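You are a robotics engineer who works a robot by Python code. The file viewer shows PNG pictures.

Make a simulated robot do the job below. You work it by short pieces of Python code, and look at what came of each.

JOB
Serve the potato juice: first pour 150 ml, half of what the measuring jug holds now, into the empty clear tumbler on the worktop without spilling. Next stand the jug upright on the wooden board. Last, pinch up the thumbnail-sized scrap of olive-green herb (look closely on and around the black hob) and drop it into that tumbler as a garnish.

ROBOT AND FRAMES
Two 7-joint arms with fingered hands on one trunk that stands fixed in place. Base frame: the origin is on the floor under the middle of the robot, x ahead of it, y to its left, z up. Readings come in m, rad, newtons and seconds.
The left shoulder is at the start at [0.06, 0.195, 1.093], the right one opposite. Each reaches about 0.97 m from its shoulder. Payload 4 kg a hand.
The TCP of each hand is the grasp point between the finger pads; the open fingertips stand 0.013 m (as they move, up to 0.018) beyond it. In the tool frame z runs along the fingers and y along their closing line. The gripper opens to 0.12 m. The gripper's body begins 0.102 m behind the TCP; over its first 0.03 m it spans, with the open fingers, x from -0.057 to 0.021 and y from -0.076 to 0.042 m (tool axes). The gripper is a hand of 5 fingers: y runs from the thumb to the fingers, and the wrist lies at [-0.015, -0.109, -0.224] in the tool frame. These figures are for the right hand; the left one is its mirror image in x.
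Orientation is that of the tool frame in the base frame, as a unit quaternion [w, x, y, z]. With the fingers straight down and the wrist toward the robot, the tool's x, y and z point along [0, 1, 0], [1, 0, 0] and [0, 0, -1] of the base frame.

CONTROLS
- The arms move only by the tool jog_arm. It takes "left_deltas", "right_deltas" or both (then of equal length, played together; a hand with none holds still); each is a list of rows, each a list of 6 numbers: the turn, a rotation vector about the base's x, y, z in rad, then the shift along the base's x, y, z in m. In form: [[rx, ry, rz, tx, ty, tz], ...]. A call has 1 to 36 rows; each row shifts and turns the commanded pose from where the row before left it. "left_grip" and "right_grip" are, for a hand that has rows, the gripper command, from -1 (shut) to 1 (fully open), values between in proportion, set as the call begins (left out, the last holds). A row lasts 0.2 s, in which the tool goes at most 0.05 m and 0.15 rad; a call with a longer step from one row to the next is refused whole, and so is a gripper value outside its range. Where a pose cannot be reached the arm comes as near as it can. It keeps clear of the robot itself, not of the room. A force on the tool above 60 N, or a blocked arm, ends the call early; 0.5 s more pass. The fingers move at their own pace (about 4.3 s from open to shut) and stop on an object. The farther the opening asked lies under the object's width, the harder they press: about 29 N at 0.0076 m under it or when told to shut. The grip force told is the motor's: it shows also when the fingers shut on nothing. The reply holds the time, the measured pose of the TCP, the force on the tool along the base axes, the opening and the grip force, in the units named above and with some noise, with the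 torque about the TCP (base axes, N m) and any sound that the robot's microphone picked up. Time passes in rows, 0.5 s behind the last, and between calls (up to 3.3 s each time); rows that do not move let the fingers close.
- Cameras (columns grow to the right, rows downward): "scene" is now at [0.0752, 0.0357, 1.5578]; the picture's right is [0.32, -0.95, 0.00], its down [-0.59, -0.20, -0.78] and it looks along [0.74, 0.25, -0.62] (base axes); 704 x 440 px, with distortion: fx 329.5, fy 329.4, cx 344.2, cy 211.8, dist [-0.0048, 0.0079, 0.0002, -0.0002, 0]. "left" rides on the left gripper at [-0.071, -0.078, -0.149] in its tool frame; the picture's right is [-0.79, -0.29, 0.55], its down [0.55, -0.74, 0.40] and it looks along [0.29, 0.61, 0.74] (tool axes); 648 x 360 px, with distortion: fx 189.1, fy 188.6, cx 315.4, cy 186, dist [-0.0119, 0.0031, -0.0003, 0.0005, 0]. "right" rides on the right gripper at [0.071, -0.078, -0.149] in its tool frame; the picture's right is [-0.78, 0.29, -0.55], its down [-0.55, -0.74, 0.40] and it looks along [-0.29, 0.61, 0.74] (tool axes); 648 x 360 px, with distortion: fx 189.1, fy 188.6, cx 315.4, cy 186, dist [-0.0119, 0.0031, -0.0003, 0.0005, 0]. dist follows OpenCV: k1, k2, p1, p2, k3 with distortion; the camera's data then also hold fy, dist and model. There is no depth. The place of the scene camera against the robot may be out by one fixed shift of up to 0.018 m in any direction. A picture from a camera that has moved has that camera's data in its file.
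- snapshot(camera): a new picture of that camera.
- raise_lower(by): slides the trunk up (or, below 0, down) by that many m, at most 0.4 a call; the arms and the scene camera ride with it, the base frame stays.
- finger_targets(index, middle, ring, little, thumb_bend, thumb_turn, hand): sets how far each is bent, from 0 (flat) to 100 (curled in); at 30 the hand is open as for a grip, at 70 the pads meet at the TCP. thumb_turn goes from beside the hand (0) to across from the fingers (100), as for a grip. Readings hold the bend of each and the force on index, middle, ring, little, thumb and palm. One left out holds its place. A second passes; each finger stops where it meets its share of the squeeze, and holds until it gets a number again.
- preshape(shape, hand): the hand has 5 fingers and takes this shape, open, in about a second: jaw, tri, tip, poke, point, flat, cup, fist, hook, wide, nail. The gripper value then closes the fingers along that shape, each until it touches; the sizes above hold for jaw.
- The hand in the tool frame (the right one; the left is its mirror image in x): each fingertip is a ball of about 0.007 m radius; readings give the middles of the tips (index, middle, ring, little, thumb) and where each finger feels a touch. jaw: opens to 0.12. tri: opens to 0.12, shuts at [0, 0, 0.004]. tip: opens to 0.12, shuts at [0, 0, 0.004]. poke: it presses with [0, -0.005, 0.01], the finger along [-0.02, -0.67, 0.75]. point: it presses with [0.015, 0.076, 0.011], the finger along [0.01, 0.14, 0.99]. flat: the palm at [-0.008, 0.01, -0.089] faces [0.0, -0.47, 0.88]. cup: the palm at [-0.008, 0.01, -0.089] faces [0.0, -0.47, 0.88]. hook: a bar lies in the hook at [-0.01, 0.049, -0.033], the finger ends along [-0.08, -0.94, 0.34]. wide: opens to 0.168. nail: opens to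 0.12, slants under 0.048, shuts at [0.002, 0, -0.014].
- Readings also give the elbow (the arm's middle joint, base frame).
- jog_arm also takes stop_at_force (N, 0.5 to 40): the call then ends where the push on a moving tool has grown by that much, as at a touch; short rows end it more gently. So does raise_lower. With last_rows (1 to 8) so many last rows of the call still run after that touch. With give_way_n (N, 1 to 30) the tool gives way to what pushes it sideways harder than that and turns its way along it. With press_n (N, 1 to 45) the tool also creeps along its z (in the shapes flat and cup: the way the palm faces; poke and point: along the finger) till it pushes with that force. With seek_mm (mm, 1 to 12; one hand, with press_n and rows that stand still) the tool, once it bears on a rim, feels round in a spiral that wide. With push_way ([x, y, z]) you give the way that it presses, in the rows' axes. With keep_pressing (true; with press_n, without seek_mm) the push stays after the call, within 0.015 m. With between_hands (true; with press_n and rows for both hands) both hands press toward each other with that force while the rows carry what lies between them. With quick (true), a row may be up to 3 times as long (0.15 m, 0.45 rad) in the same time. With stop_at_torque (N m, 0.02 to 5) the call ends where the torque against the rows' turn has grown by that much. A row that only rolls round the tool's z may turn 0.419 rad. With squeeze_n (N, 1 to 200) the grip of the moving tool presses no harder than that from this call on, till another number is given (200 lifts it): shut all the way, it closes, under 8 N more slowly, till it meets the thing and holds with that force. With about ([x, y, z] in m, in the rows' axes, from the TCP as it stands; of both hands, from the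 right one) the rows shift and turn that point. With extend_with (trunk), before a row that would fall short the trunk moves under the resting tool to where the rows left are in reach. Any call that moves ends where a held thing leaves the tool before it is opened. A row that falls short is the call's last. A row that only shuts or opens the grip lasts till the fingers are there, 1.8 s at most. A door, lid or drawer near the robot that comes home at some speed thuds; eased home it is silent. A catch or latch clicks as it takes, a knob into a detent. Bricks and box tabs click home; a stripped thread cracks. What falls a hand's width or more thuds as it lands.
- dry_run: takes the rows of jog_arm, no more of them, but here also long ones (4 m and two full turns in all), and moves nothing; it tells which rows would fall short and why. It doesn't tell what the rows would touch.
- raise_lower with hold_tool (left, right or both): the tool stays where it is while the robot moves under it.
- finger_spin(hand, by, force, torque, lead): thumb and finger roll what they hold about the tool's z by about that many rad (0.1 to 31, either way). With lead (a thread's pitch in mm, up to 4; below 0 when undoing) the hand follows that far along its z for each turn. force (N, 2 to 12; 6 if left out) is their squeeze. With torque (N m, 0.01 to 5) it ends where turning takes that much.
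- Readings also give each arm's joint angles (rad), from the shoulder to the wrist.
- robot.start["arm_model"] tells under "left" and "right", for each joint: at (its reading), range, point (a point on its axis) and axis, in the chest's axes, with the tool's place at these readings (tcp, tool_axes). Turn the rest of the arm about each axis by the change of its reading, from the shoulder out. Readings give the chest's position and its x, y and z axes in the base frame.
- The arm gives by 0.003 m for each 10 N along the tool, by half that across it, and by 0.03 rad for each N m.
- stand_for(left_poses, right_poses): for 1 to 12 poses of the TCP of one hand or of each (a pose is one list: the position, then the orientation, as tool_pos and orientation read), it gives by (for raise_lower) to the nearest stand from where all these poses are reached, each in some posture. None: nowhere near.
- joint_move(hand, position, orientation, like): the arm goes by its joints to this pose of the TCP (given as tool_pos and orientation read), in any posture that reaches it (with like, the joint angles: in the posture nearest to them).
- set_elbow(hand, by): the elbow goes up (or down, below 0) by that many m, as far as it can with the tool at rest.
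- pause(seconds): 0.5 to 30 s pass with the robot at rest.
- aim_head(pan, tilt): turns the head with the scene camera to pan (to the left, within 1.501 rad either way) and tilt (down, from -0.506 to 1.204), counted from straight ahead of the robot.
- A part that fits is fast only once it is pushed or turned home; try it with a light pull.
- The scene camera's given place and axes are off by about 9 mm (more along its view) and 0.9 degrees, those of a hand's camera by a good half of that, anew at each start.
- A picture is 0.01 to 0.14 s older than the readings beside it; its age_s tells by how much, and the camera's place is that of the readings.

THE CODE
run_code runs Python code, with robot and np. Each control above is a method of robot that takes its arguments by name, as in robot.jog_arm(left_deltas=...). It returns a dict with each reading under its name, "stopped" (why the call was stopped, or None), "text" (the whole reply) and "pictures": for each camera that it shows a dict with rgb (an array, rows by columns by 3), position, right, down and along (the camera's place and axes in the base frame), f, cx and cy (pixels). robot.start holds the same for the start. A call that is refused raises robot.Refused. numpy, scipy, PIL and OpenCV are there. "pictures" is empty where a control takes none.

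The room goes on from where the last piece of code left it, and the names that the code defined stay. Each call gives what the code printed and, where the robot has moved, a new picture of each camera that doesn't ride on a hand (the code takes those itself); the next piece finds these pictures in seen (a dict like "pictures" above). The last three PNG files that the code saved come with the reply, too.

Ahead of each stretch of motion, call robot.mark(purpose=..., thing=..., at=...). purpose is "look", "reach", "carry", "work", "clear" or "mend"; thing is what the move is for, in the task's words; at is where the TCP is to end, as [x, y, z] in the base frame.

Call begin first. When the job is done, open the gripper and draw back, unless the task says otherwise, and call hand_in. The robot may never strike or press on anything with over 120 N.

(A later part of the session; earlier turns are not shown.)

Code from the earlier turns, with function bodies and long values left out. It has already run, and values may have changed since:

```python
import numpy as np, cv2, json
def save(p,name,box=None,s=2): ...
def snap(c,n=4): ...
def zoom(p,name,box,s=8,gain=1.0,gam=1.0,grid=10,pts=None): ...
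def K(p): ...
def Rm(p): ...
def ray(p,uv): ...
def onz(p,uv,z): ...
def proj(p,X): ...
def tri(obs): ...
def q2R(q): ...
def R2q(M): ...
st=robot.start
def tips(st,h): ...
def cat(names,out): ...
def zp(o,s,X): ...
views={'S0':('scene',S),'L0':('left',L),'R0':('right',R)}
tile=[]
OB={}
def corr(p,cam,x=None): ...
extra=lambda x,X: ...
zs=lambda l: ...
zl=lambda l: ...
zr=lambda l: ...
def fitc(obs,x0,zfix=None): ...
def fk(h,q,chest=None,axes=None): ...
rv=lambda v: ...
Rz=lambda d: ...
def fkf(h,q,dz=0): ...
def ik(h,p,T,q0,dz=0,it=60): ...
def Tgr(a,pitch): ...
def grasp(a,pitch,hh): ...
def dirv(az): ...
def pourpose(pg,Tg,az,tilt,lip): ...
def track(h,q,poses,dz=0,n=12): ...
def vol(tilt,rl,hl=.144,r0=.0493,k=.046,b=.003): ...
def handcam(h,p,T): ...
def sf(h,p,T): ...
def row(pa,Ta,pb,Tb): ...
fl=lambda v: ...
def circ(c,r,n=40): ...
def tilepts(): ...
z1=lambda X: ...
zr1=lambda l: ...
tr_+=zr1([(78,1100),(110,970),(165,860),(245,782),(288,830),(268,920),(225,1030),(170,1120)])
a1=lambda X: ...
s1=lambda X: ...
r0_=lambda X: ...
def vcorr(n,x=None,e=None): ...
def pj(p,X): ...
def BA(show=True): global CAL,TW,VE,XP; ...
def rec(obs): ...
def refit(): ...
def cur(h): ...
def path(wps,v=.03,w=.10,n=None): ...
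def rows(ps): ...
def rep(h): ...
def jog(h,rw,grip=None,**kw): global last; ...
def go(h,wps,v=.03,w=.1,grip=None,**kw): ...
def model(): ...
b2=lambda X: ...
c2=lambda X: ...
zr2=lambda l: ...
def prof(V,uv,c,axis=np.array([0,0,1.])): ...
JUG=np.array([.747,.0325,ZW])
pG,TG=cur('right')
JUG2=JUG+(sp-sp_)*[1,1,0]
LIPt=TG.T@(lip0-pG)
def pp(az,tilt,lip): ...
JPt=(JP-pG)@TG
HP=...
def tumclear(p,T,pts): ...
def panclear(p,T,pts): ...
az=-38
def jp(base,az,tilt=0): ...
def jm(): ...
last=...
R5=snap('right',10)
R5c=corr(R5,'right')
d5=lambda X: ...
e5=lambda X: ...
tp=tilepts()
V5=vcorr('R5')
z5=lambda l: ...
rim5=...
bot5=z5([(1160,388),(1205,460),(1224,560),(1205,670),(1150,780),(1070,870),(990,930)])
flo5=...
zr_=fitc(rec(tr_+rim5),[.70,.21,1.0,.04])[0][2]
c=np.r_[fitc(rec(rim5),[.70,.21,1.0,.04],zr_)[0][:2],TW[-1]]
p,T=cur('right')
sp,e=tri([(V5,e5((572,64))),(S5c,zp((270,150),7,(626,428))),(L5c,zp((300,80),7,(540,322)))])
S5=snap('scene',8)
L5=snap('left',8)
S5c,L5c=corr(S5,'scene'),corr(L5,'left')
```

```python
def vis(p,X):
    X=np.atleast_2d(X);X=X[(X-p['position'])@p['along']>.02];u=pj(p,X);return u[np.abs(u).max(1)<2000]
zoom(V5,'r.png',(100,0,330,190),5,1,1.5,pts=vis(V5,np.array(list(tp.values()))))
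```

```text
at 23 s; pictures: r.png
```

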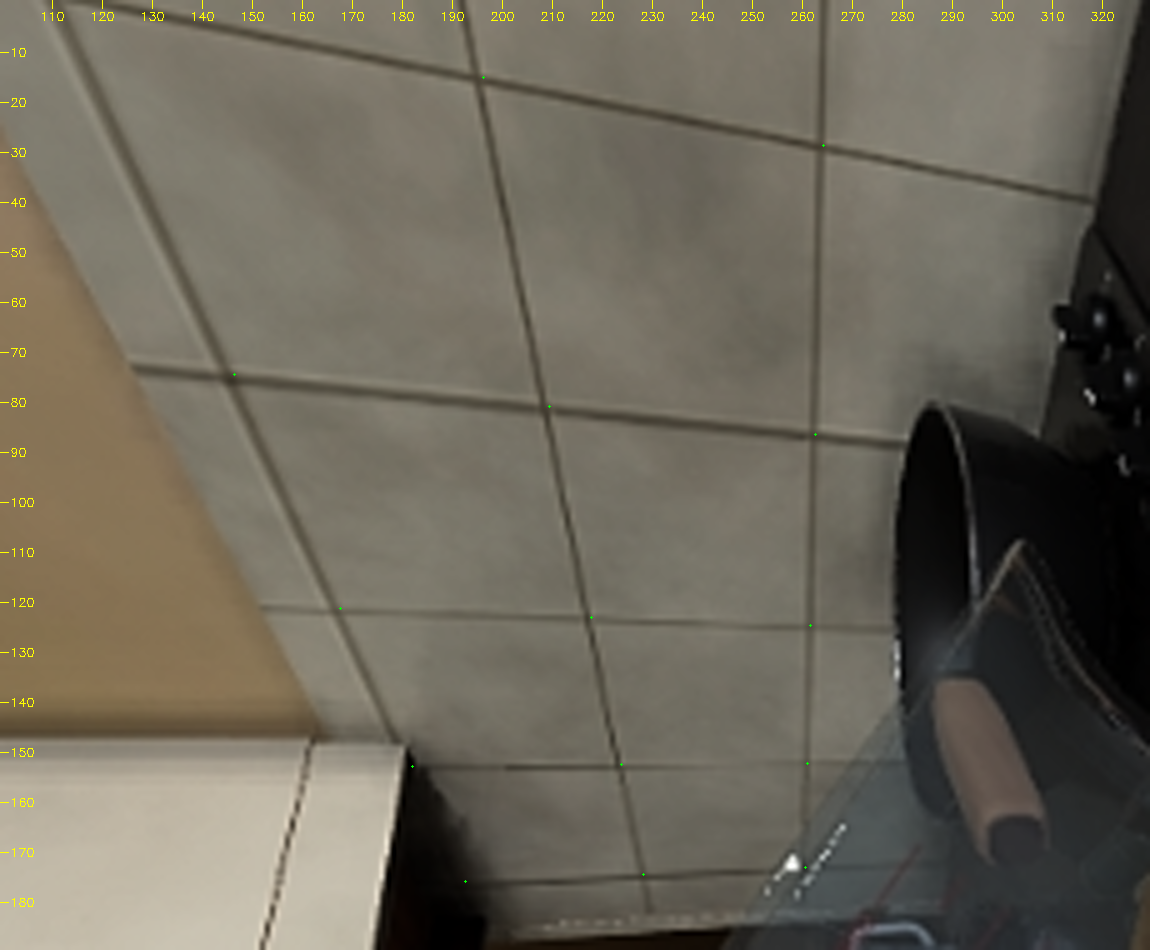

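```python
tile[:]=[t for t in tile if t[0]!='R5']
for k,X in {(4,0):(821,149),(4,1):(479,79),(3,0):(814,437),(3,1):(546,409),(3,2):(229,377),(2,0):(810,627),(2,1):(588,619),(2,2):(335,611),(1,1):(620,766),(0,1):(642,876)}.items(): tile.append(('R5',*k,zp((100,0),5,X)))
o=BA(False);V5=vcorr('R5')
x,e=fitc(rec(tr_+rim5),[.70,.21,1.0,.04]);print(x,e);zr_=x[2]
for dz in(-.002,0,.002):
    print(dz,'rim5',fitc(rec(rim5),[.70,.21,1.0,.04],zr_+dz)[0],'bot',fitc(rec(bot5),[.70,.21,1.0,.04],TW[-1]+dz)[0],'floor',fitc(rec(flo5),[.70,.21,1.0,.04],TW[-1]+.008+dz)[0])
c=np.r_[fitc(rec(rim5),[.70,.21,1.0,.04],zr_)[0][:2],TW[-1]]
for X in [(520,160),(700,228),(900,287),(1100,360),(450,955),(700,957),(880,960)]:print(X,prof(V5,d5(X),c))
refit()
print(tri([(V5,e5((572,64))),(corr(S5,'scene'),(357,203.8))]),p+T@LIPt)
```

```text
rms 0.5490689577626293 2.2971222174872157
[[ 0.0055  0.0166 -0.018  -0.0098  0.005  -0.0013]
 [-0.0065  0.0013  0.0013  0.0012 -0.0027 -0.0065]
 [ 0.0022 -0.0087 -0.008  -0.0001  0.004  -0.0115]]
[ 1.1265  0.0045  0.9197  0.7678  0.6174  0.4669  0.3154  0.1646  0.0162
 -0.1354 -0.2867  1.0603  1.2112  1.3609  0.9116] 0.0018489143612109473
{'S0': array([ 0.0001, -0.0002, -0.0002, -0.0001,  0.0001,  0.0001]), 'L0': array([-0.0001, -0.0004, -0.0001,  0.    , -0.0001,  0.0001]), 'R0': array([ 0.001 , -0.0003, -0.0006,  0.0003, -0.    , -0.0003]), 'R1': array([-0.0005,  0.0003,  0.0007, -0.    ,  0.0002, -0.0003]), 'S1': array([ 0.0003,  0.0004,  0.0002,  0.0001, -0.0001, -0.0001]), 'R2': array([ 0.0008, -0.0003,  0.0008, -0.0003,  0.0006,  0.0002]), 'R5': array([-0.0018,  0.0004, -0.0007,  0.0002, -0.0004, -0.0002])}
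[0.7008 0.2097 1.0017 0.0398] [-0.4 -0.3  0.7  0.5 -1.1 -0.8 -1.6 -0.7  0.1 -1.7 -0.1 -0.  -1.5 -2.8
 -2.1  0.8 -1.4 -0.9  0.  -1.5  0.6 -1.7 -1.9 -0.2  0.4 -1.1 -0.4  0.1
  2.3  0.3  1.3  2.8 -0.3  0.1 -0.3  0.5  1.8  1.5  1.5  1.7  1.1  1.9
  0.9  0.   0.4  0.6  0.7 -0. ]
-0.002 rim5 [0.7036 0.2119 1.     0.0413] bot [0.702  0.2101 1.0097 0.0353] floor [0.7022 0.2094 1.     0.0324]
0 rim5 [0.7007 0.2105 1.     0.0406] bot [0.7003 0.2094 1.     0.035 ] floor [0.7005 0.2086 0.9952 0.0321]
0.002 rim5 [0.6978 0.2092 1.     0.0399] bot [ 0.6986  0.2086 -0.2392  0.0347] floor [0.6988 0.2078 0.9995 0.0318]
(520, 160) [0.0411 0.089 ]
(700, 228) [0.0393 0.0647]
(900, 287) [0.0386 0.0356]
(1100, 360) [0.0365 0.0014]
(450, 955) [0.0377 0.0711]
(700, 957) [0.0361 0.0308]
(880, 960) [ 0.0349 -0.0015]
liq [0.7444 0.0326 0.9556 0.0504] [ 0.1 -1.9  0.8  2.  -1.1 -1.9 -0.9  1.4  1.3 -0.7  0.2 -0.9 -0.1  2.
  1.3 -0.2  0.4 -0.8  0.3 -0.5  0.7 -0.6 -1.9 -1.1 -1.1 -0.6  0.2 -1.5
  0.6  2.3  1.2 -0.5  2.6 -1. ]
bot [0.7427 0.0331 0.9159 0.0484] [ 1.3  1.1  0.5 -1.1 -0.4  0.6  0.3  1.   0.5 -1.7  0.3  0.5  0.5 -1.3
 -0.5 -1.5]
rim [0.7449 0.0317 1.0547 0.0588] [-1.9 -1.3  0.   2.1  1.5  0.1  0.7 -0.8 -0.1 -0.3  2.3 -2.   0.5 -1.4
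  1.   0.1 -1.7  2.9 -0.8 -0.4  1.9 -2.  -0.3]
trim [0.7014 0.2096 1.0012 0.0394] [ 0.2  0.3  1.   0.7 -1.  -0.6 -1.2 -0.2  0.4 -1.5  0.1  0.4 -1.  -2.3
 -1.7  1.6 -0.7 -0.5  0.2 -1.5  0.7 -1.4 -1.3  0.6  1.5  0.   0.4  0.1
  2.   0.1  1.3  3.2]
tb [0.7012 0.2098 0.9    0.0351] [ 0.2 -0.5 -0.9  0.4  1.  -0.4  1.4  0.1 -1.1 -0.3]
(array([0.6737, 0.2278, 1.0703]), [array([0., 0.]), array([ 0., -0.])]) [0.6755 0.2322 1.0702]
at 23 s; pictures: none, as the robot has not moved
```

```python
ZW=.911;TUM=np.array([.701,.2097,ZW])
p,T=cur('right');LIPt=T.T@(np.array([.6745,.2295,1.0703])-p)
for t in range(50,68):print(t,round(vol(t,.070,hl=.143,r0=.0486,k=.047)),end='; ')
lip=TUM+[0,0,.111]-dirv(az)*.014
ps=path([cur('right'),pp(az,46,lip+[0,0,.018]-dirv(az)*.008),pp(az,52,lip)],.008,.03)
print(len(ps),np.array([[tumclear(p,T,JPt),tumclear(p,T,HP),panclear(p,T,np.vstack([JPt,HP]))] for p,T in ps]).min(0))
robot.mark(purpose='work',thing='pour potato juice into the tumbler',at=fl(pp(az,63,lip)[0]))
jog('right',rows(ps));rep('right')
def state():
    p,T=cur('right');a=T@TG.T@[0,0,1]
    print('lip',p+T@LIPt,'want',lip,'tilt',np.degrees(np.arccos(a[2])),'az',np.degrees(np.arctan2(a[1],a[0])))
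def look():
    global RN,RNc
    RN=snap('right',4);RNc=corr(RN,'right');zoom(RNc,'r.png',(220,10,460,250),5,1.6,.9);state()
look()
```

```text
50 457; 51 434; 52 410; 53 387; 54 364; 55 341; 56 319; 57 297; 58 276; 59 255; 60 235; 61 216; 62 198; 63 180; 64 162; 65 146; 66 130; 67 115; 12 [0.0128 0.0136 0.0654]
t 26.0 stopped None {}
  tool_pos [0.6125, 0.288, 1.0455]
  orientation [0.728, -0.534, -0.132, -0.41]
  force [0.8, -0.1, -4.9]
  wrist_torque [0.01, -0.04, 0.04]
  width 0.1072
  grip_force 28.4
  bend [31.0, 34.0, 33.0, 28.0, 35.0, 97.0]
  finger forces [29.2, 18.9, 3.3, 13.4, 58.4, 0.0]
  joint angles [0.264, 1.438, 1.185, 1.796, 0.093, -0.628, 0.862]
  elbow [0.4072, -0.26, 1.103]
  right_touch [[0.0086, 0.0627, -0.0376], [-0.0105, 0.0585, 0.0054], [-0.0267, 0.0587, 0.0014], [-0.0443, 0.0518, -0.0386], [0.0015, -0.0472, -0.024]]
  right joints allow a turn about the tool's z of [2.967, -5.411]
lip [0.6929 0.2183 1.0221] want [0.69   0.2183 1.022 ] tilt 52.39680471346287 az -37.97595927766359
at 27 s; pictures: scene, r.png
```

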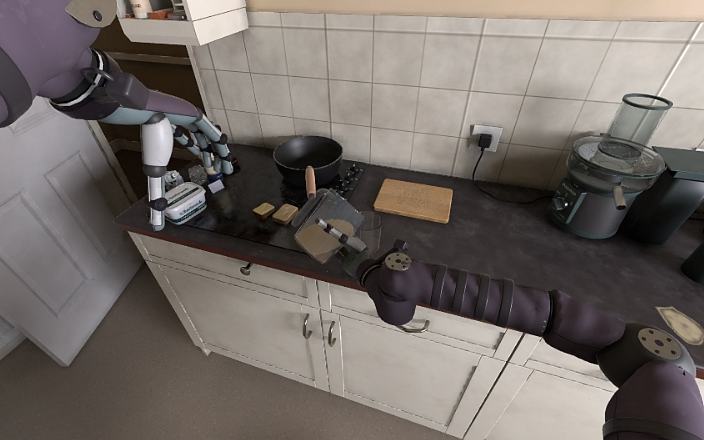

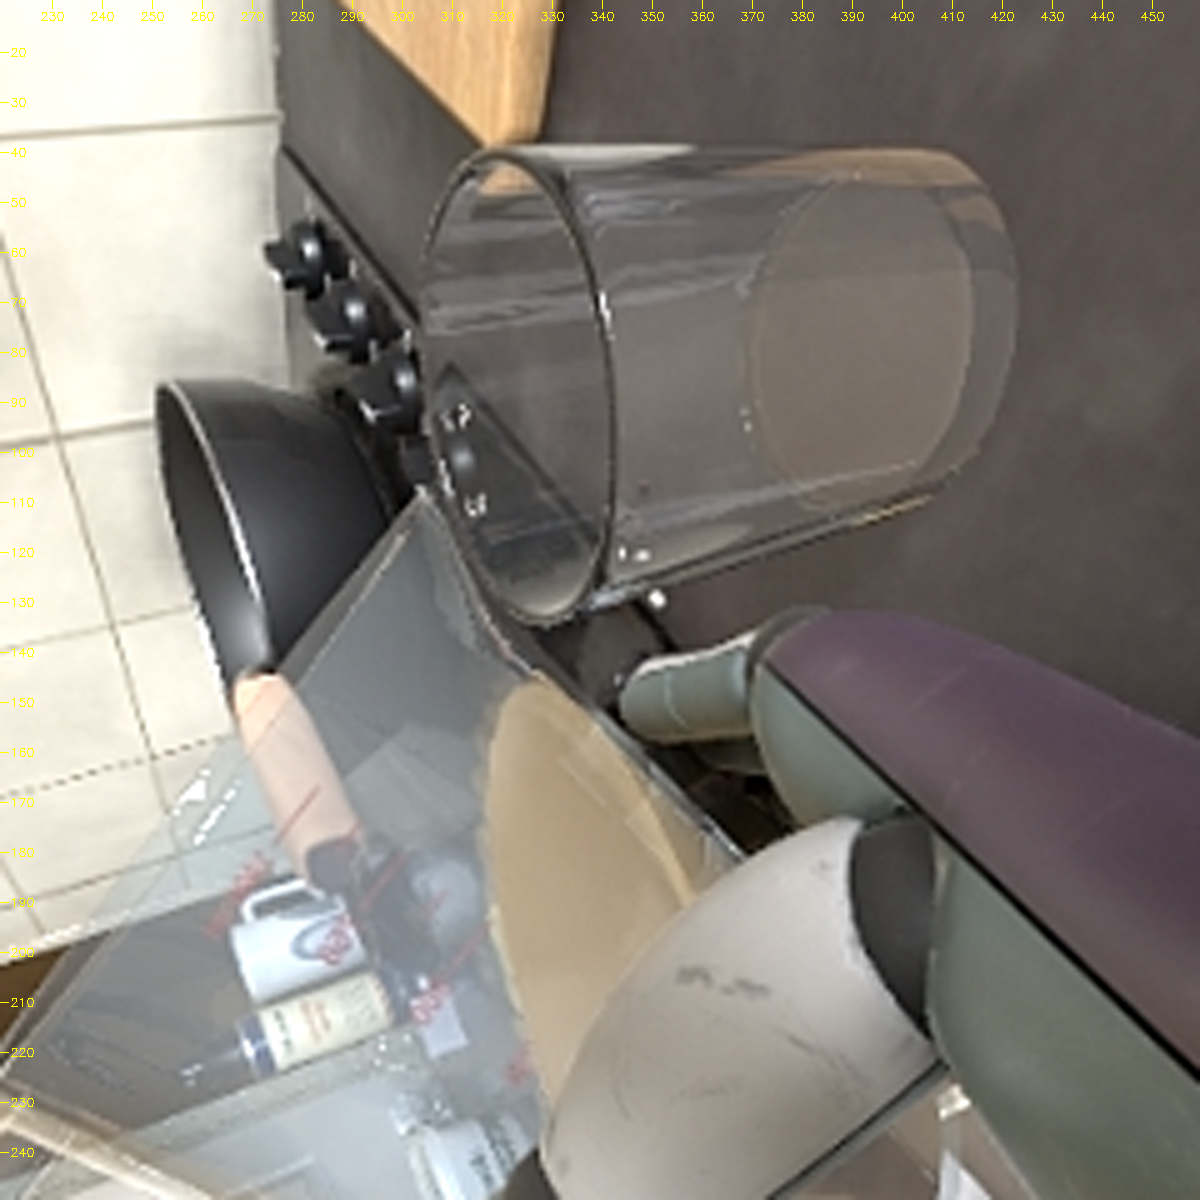

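```python
R6=RN
def tilt(d,step=.6,shift=(0,0,0),still=0):
    n=max(1,int(np.ceil(abs(d)/step)));p,T=cur('right')
    rw=[fl(np.r_[np.radians(d/n)*dirv(az+90),np.array(shift)/n])]*n+[[0.]*6]*still
    jog('right',rw,about=fl(T@LIPt));print(last['time_s'],last['stopped'],last['right_force'],last.get('right_mean force'),[ (k,last[k]) for k in last if k not in st and 'right' not in k and 'left' not in k])
tilt(6.6,.8,shift=(-.002,0,-.002),still=3);look()
```

```text
29.0 None [0.0, 0.3, -5.2] [-0.31, -0.2, -4.62] []
lip [0.6902 0.2191 1.018 ] want [0.69   0.2183 1.022 ] tilt 59.09262435857849 az -38.21425275543682
at 31 s; pictures: scene, r.png
```

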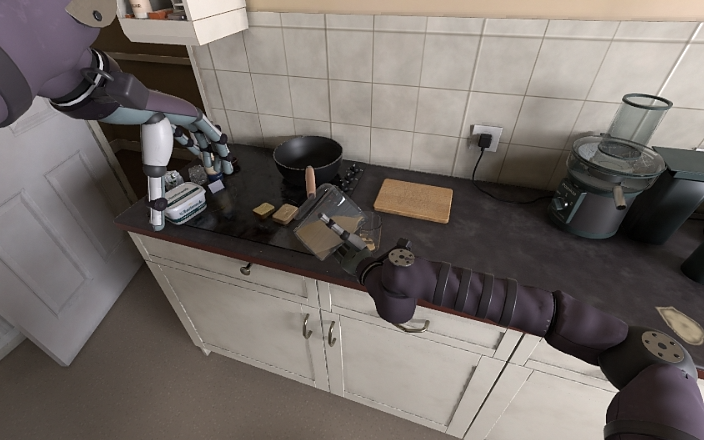

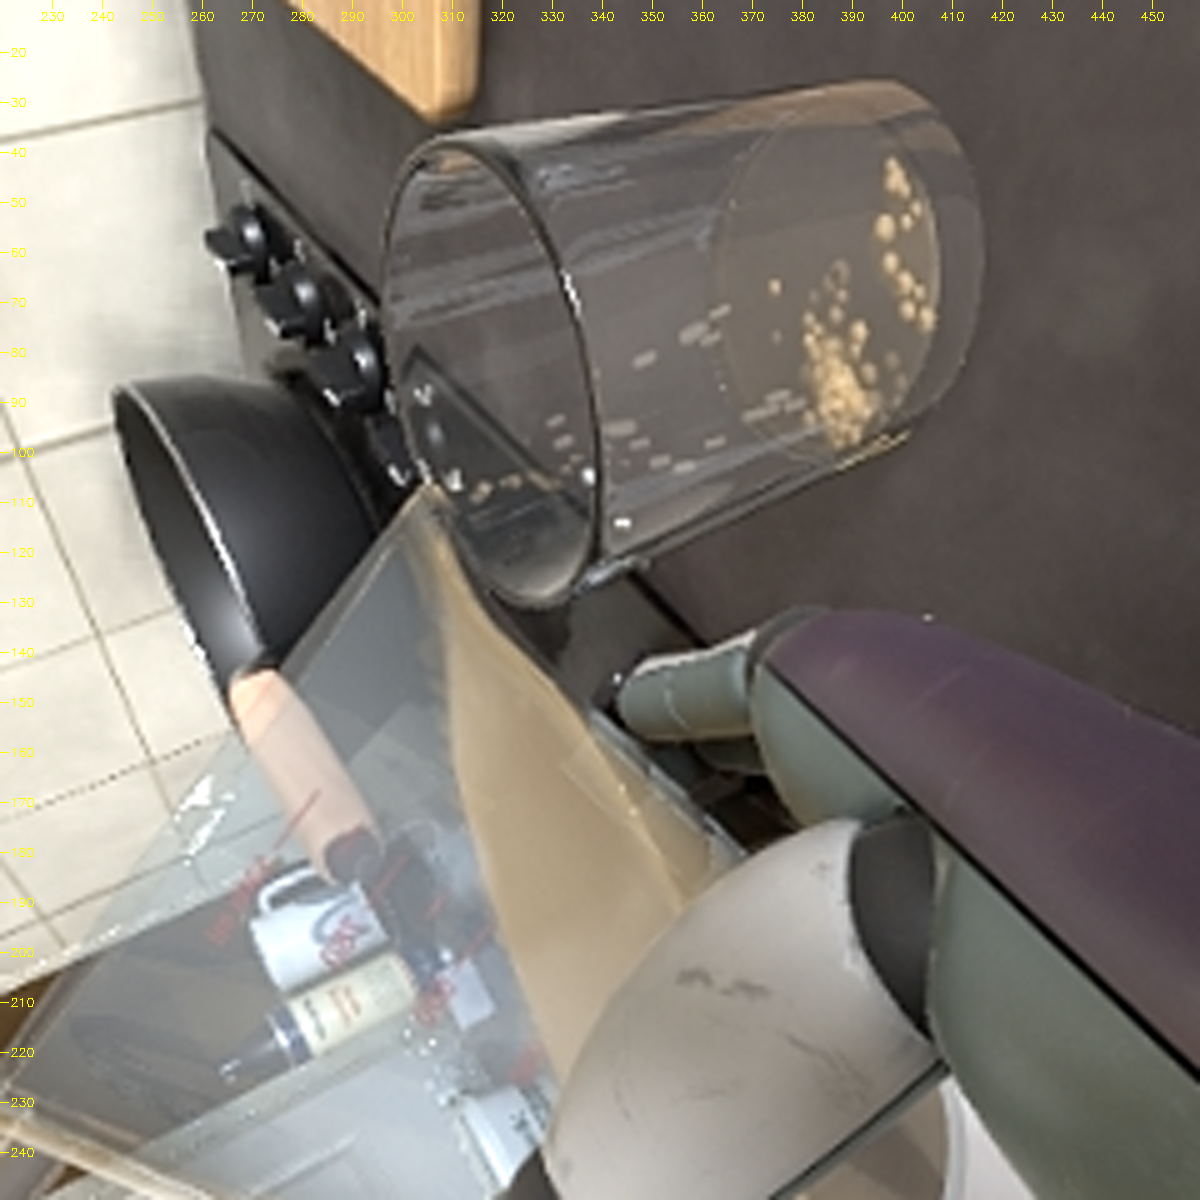

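```python
def levels(): return np.vstack([circ(TUM+[0,0,.008+h],.0328+.045*h,60) for h in (.042,)])
def look(n=1):
    global RN,RNc
    RN=snap('right',n);RNc=corr(RN,'right');zoom(RNc,'r.png',(250,0,430,170),7,1.6,.9,pts=vis(RNc,np.vstack([levels(),circ(TUM+[0,0,.0905],.040)])));state()
tilt(4,.5,shift=(.001,-.001,.001),still=3);look()
```

```text
37.2 None [-0.2, -0.1, -3.6] [0.01, -0.06, -4.14] []
lip [0.6903 0.2171 1.0206] want [0.69   0.2183 1.022 ] tilt 62.789816805221385 az -38.191202918855026
at 38 s; pictures: scene, r.png
```

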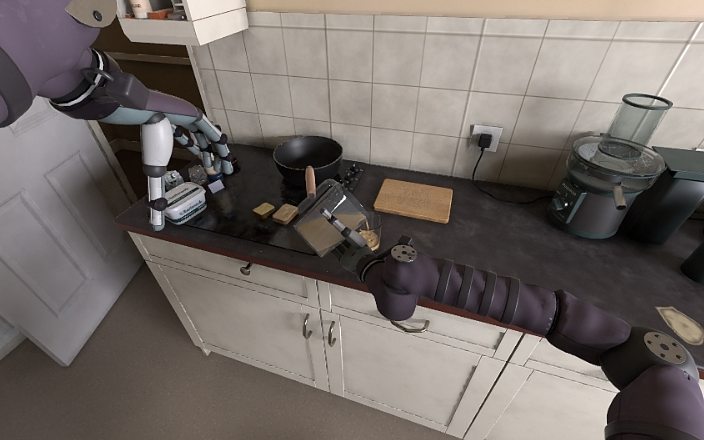

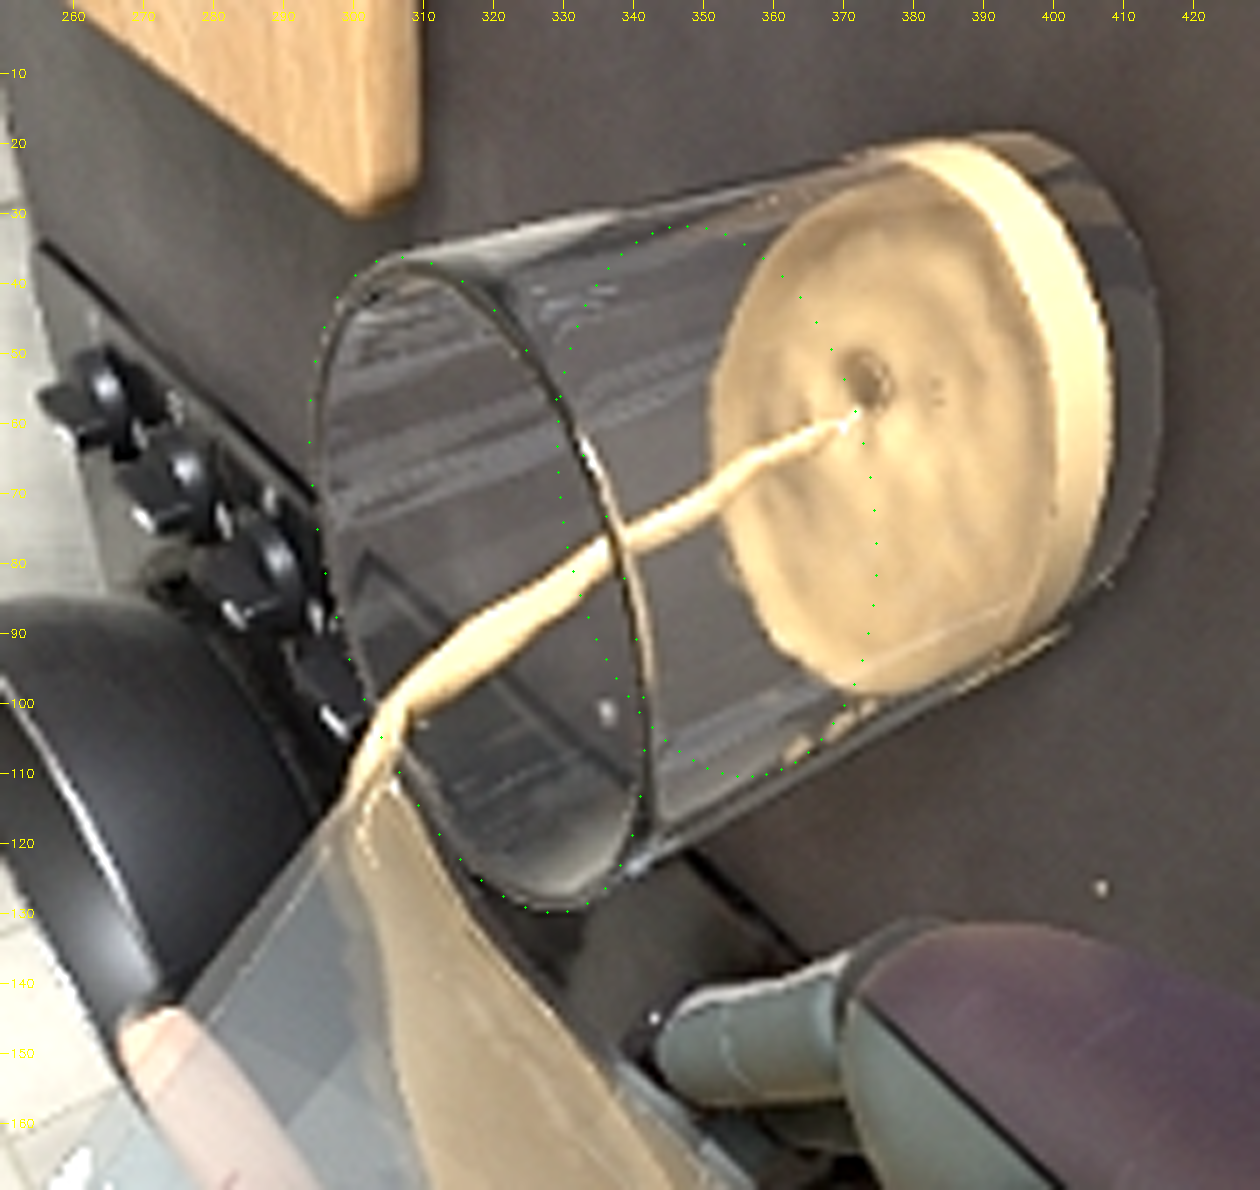

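```python
from scipy.ndimage import map_coordinates
def level(c):
    a=np.asarray(c['rgb'],float);m=a[...,0]-a[...,2]
    d=TUM-c['position'];a0=np.arctan2(d[1],d[0]);an=a0+np.radians(np.linspace(-55,55,40))
    hs=np.arange(0.003,.065,.00025);M=[]
    for h in hs:
        rr=.0328+.045*h;u=pj(c,TUM+np.c_[rr*np.cos(an),rr*np.sin(an),0*an+.008+h]);M.append(map_coordinates(m,[u[:,1],u[:,0]],order=1))
    f=np.median(M,1);h=hs[np.argmin(f[6:]-f[:-6])+3]
    return h,np.pi*(.0328+.0225*h)**2*h*1e6
print(level(RNc))
tilt(1.5,.3,still=3);look();print(level(RNc))
```

```text
(np.float64(0.012250000000000007), np.float64(42.101937305945704))
43.4 None [0.0, 0.1, -4.0] [0.14, -0.28, -3.77] []
lip [0.6904 0.2169 1.0196] want [0.69   0.2183 1.022 ] tilt 64.12938716865195 az -37.97169034555204
(np.float64(0.02725000000000002), np.float64(95.57637840432093))
at 44 s; pictures: scene, r.png
```

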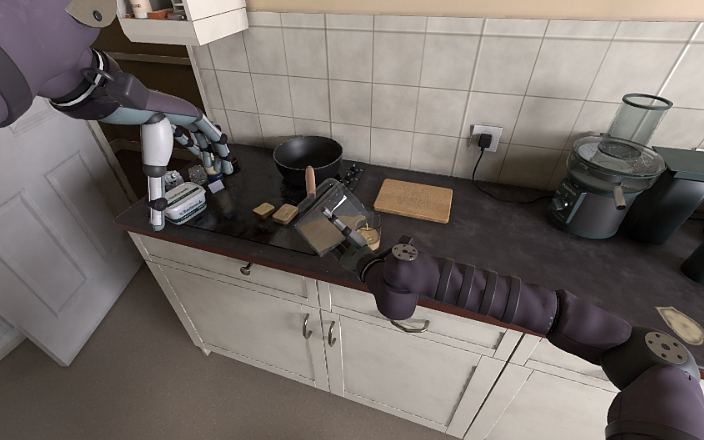

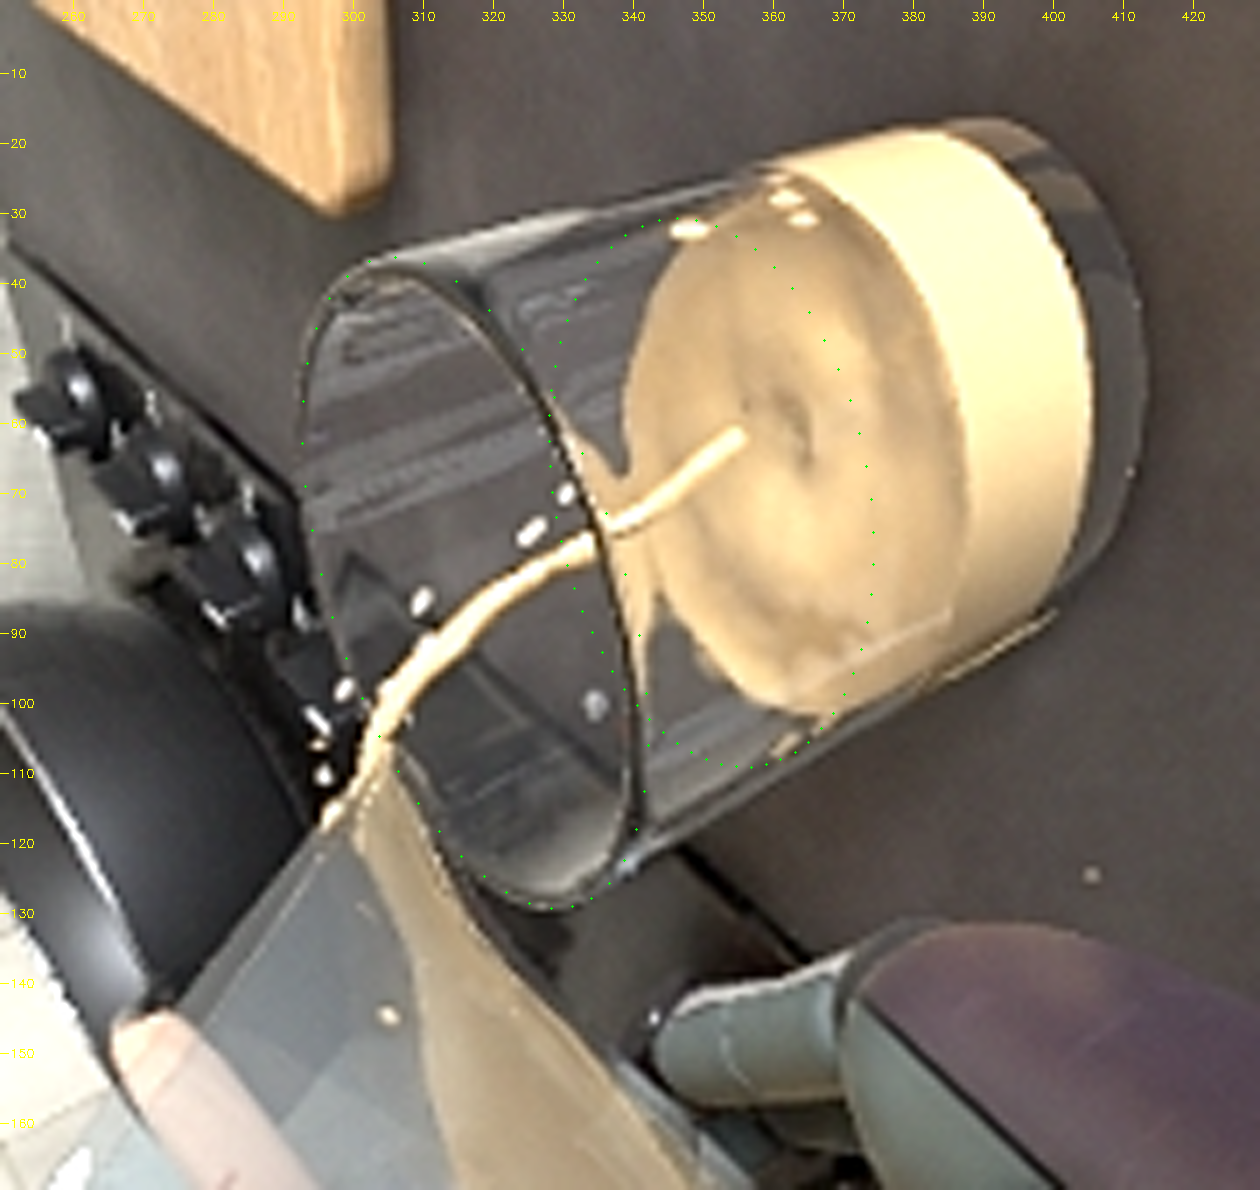

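```python
g7=lambda X:zp((250,0),7,X)
surf=[(RNc,g7(X)) for X in [(775,170),(700,215),(650,295),(623,410),(670,615),(730,685),(810,715),(860,230),(925,330),(965,450),(970,540)]]
flo=[(RNc,g7(X)) for X in [(930,130),(1000,170),(1060,255),(1092,380),(1088,490),(1060,585)]]
ob=[(RNc,g7(X)) for X in [(1000,118),(1070,165),(1125,260),(1148,380),(1135,485),(1100,555)]]
rm=[(RNc,g7(X)) for X in [(385,258),(330,295),(297,400),(308,530),(345,660),(440,840),(550,910),(625,870),(648,770),(625,600),(570,430),(470,295)]]
for nm,ob_,zz in [('surf',surf,(.944,.946,.948)),('floor',flo,(.917,.919,.921)),('foot',ob,(.909,.911,.913)),('rim',rm,(1.0,1.0015,1.003))]:
    for z in zz: print(nm,z,fitc(ob_,[.70,.21,1.0,.035],z)[0][[0,1,3]])
for X in [(800,162),(890,133),(880,692),(1000,625)]:print(X,prof(RNc,g7(X),TUM))
last=robot.pause(seconds=2.5);print(last['time_s'],last['right_mean force']);look();print(level(RNc))
```

```text
surf 0.944 [0.7028 0.2102 0.0349]
surf 0.946 [0.7009 0.2087 0.0344]
surf 0.948 [0.6991 0.2072 0.034 ]
floor 0.917 [0.7069 0.2155 0.0388]
floor 0.919 [0.7053 0.2141 0.0384]
floor 0.921 [0.7037 0.2128 0.038 ]
foot 0.909 [0.7032 0.2114 0.0354]
foot 0.911 [0.7017 0.2102 0.0351]
foot 0.913 [0.7002 0.209  0.0347]
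rim 1.0 [0.7038 0.2123 0.0412]
rim 1.0015 [0.7015 0.2105 0.0405]
rim 1.003 [0.6993 0.2087 0.0399]
(800, 162) [0.0356 0.0244]
(890, 133) [0.0354 0.0082]
(880, 692) [0.0324 0.0294]
(1000, 625) [0.0314 0.003 ]
50.5 [-0.12, -0.01, -3.48]
lip [0.6905 0.2169 1.0197] want [0.69   0.2183 1.022 ] tilt 64.12938716865195 az -37.97169034555204
(np.float64(0.03475000000000003), np.float64(123.11601875064112))
at 51 s; pictures: scene, r.png
```

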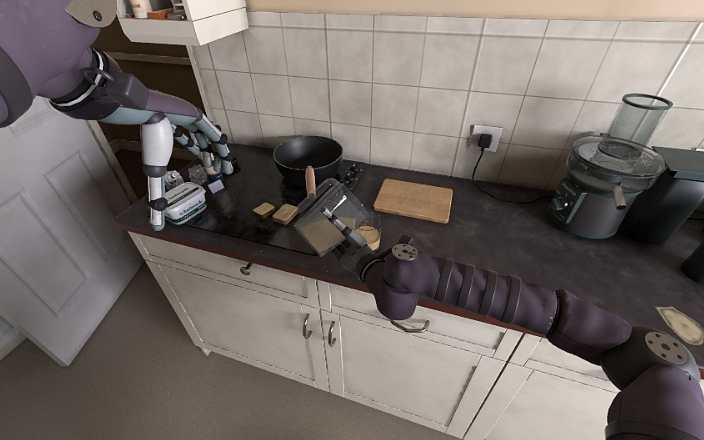

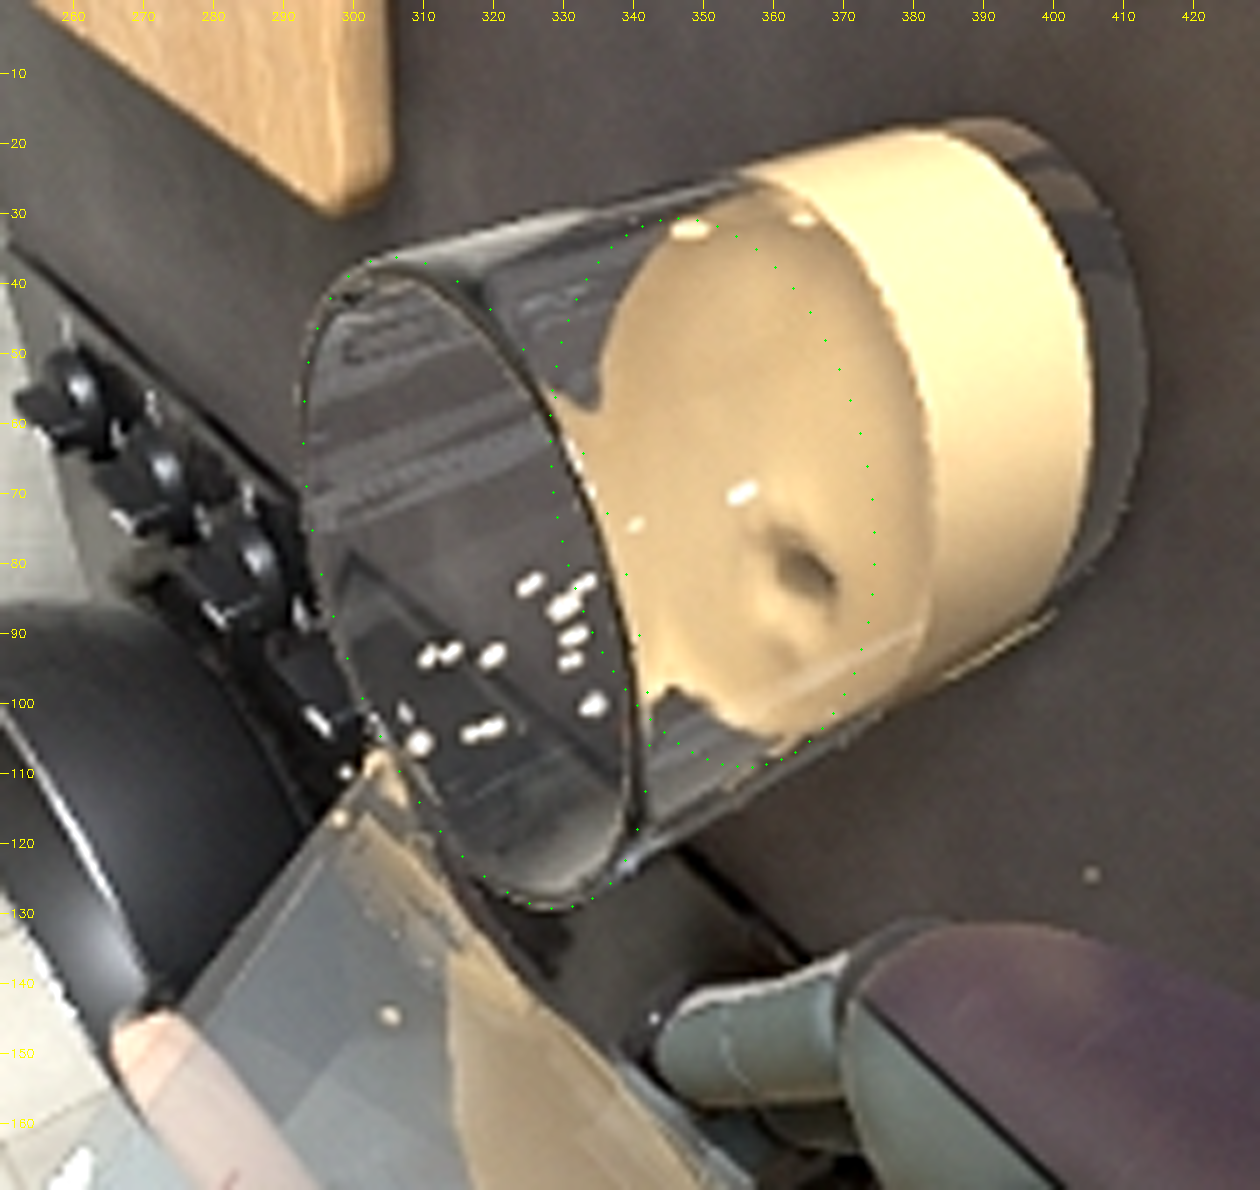

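```python
def hnear(c,uv):
    hs=np.arange(0,.07,.0001);e=[np.linalg.norm(onz(c,uv,ZW+.008+h)[:2]-TUM[:2])-(.0328+.045*h) for h in hs];e=np.array(e)
    return [(round(hs[i],4),round(np.pi*(.0328+.0225*hs[i])**2*hs[i]*1e6)) for i in np.where(e[1:]*e[:-1]<0)[0]]
print([hnear(RNc,g7(X)) for X in [(930,440),(936,520),(885,290),(605,350)]])
tilt(1.6,.3)
last=robot.pause(seconds=3);print(last['time_s'],last['right_mean force']);look();print(level(RNc))
```

```text
[[(np.float64(0.031), 109)], [(np.float64(0.0308), 109)], [(np.float64(0.0298), 105)], [(np.float64(0.033), 117)]]
56.3 None [-0.9, -0.4, -3.0] None []
59.6 [-0.03, 0.02, -3.42]
lip [0.691  0.2171 1.0197] want [0.69   0.2183 1.022 ] tilt 65.64205333472373 az -38.13988126918854
(np.float64(0.038250000000000034), np.float64(136.1525135247226))
at 60 s; pictures: scene, r.png
```

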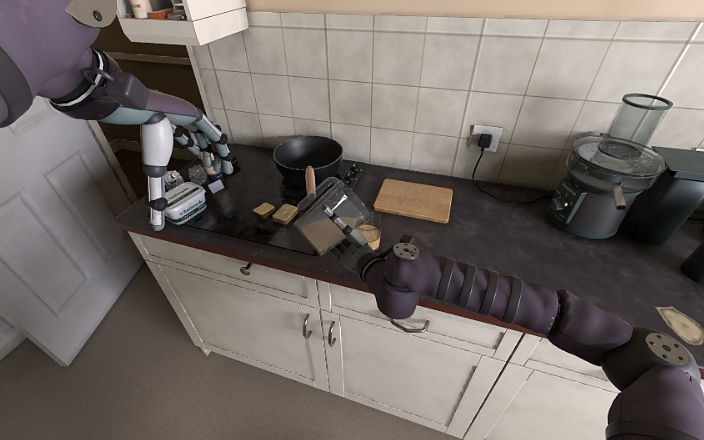

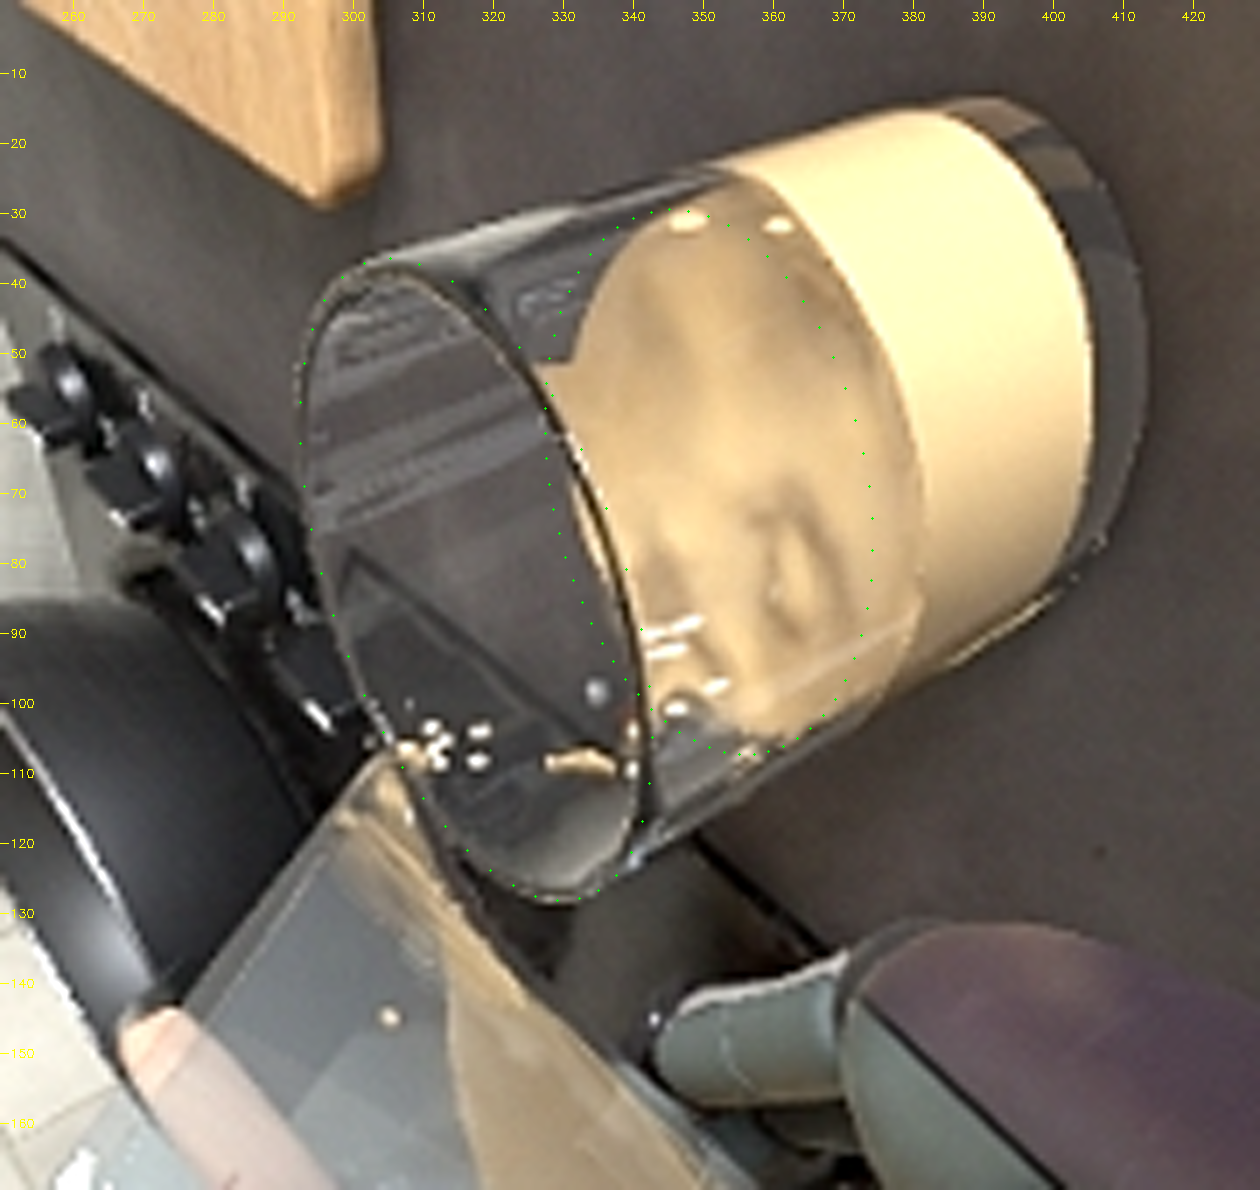

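```python
print([hnear(RNc,g7(X)) for X in [(918,440),(926,520),(870,290),(575,345)]])
tilt(2.0,.5,shift=dirv(az)*.004+[0,0,-.002])
last=robot.pause(seconds=2);print(last['time_s'],last['right_mean force']);look();print(level(RNc))
```

```text
[[(np.float64(0.0327), 116)], [(np.float64(0.0321), 113)], [(np.float64(0.0321), 113)], [(np.float64(0.0374), 133)]]
65.3 None [0.2, 0.5, -3.6] None []
67.6 [0.09, -0.09, -3.25]
lip [0.6926 0.2159 1.0192] want [0.69   0.2183 1.022 ] tilt 67.95707787186224 az -37.83419357732392
(np.float64(0.04325000000000004), np.float64(154.98100731940275))
at 68 s; pictures: scene, r.png
```

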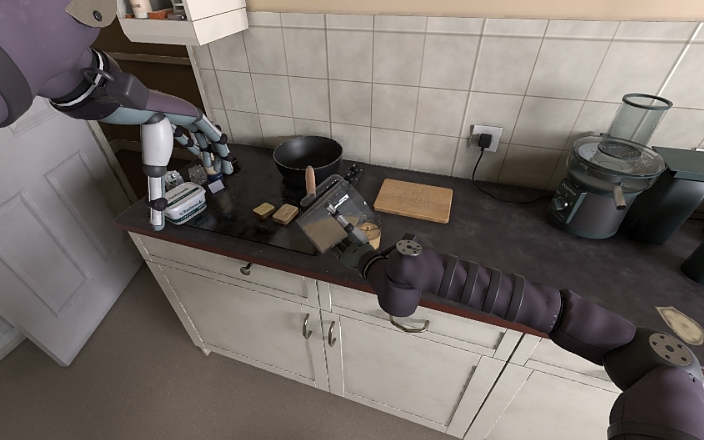

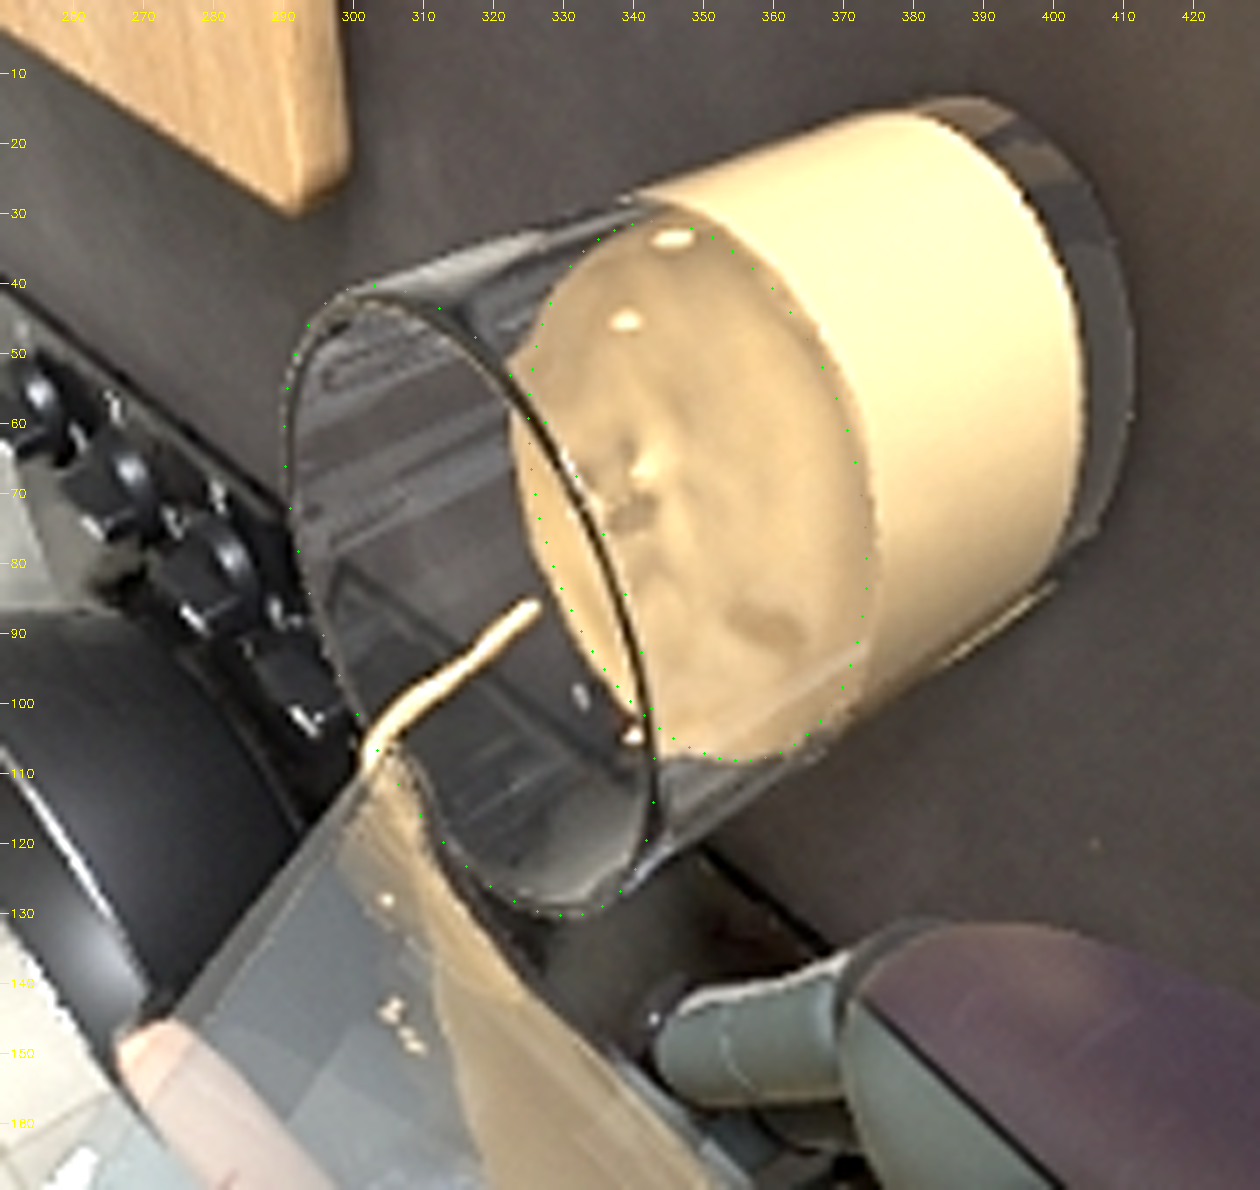

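```python
tilt(-18,2.5,shift=[0,0,.008])
last=robot.pause(seconds=3);print(last['time_s'],last['right_mean force']);look(3);print(level(RNc))
```

```text
74.1 None [-0.3, 0.1, -2.5] None []
77.1 [-0.1, 0.0, -3.1]
lip [0.6934 0.2155 1.0251] want [0.69   0.2183 1.022 ] tilt 50.165436739946074 az -38.069092847652286
(np.float64(0.04525000000000004), np.float64(162.5801449281766))
at 77 s; pictures: scene, r.png
```

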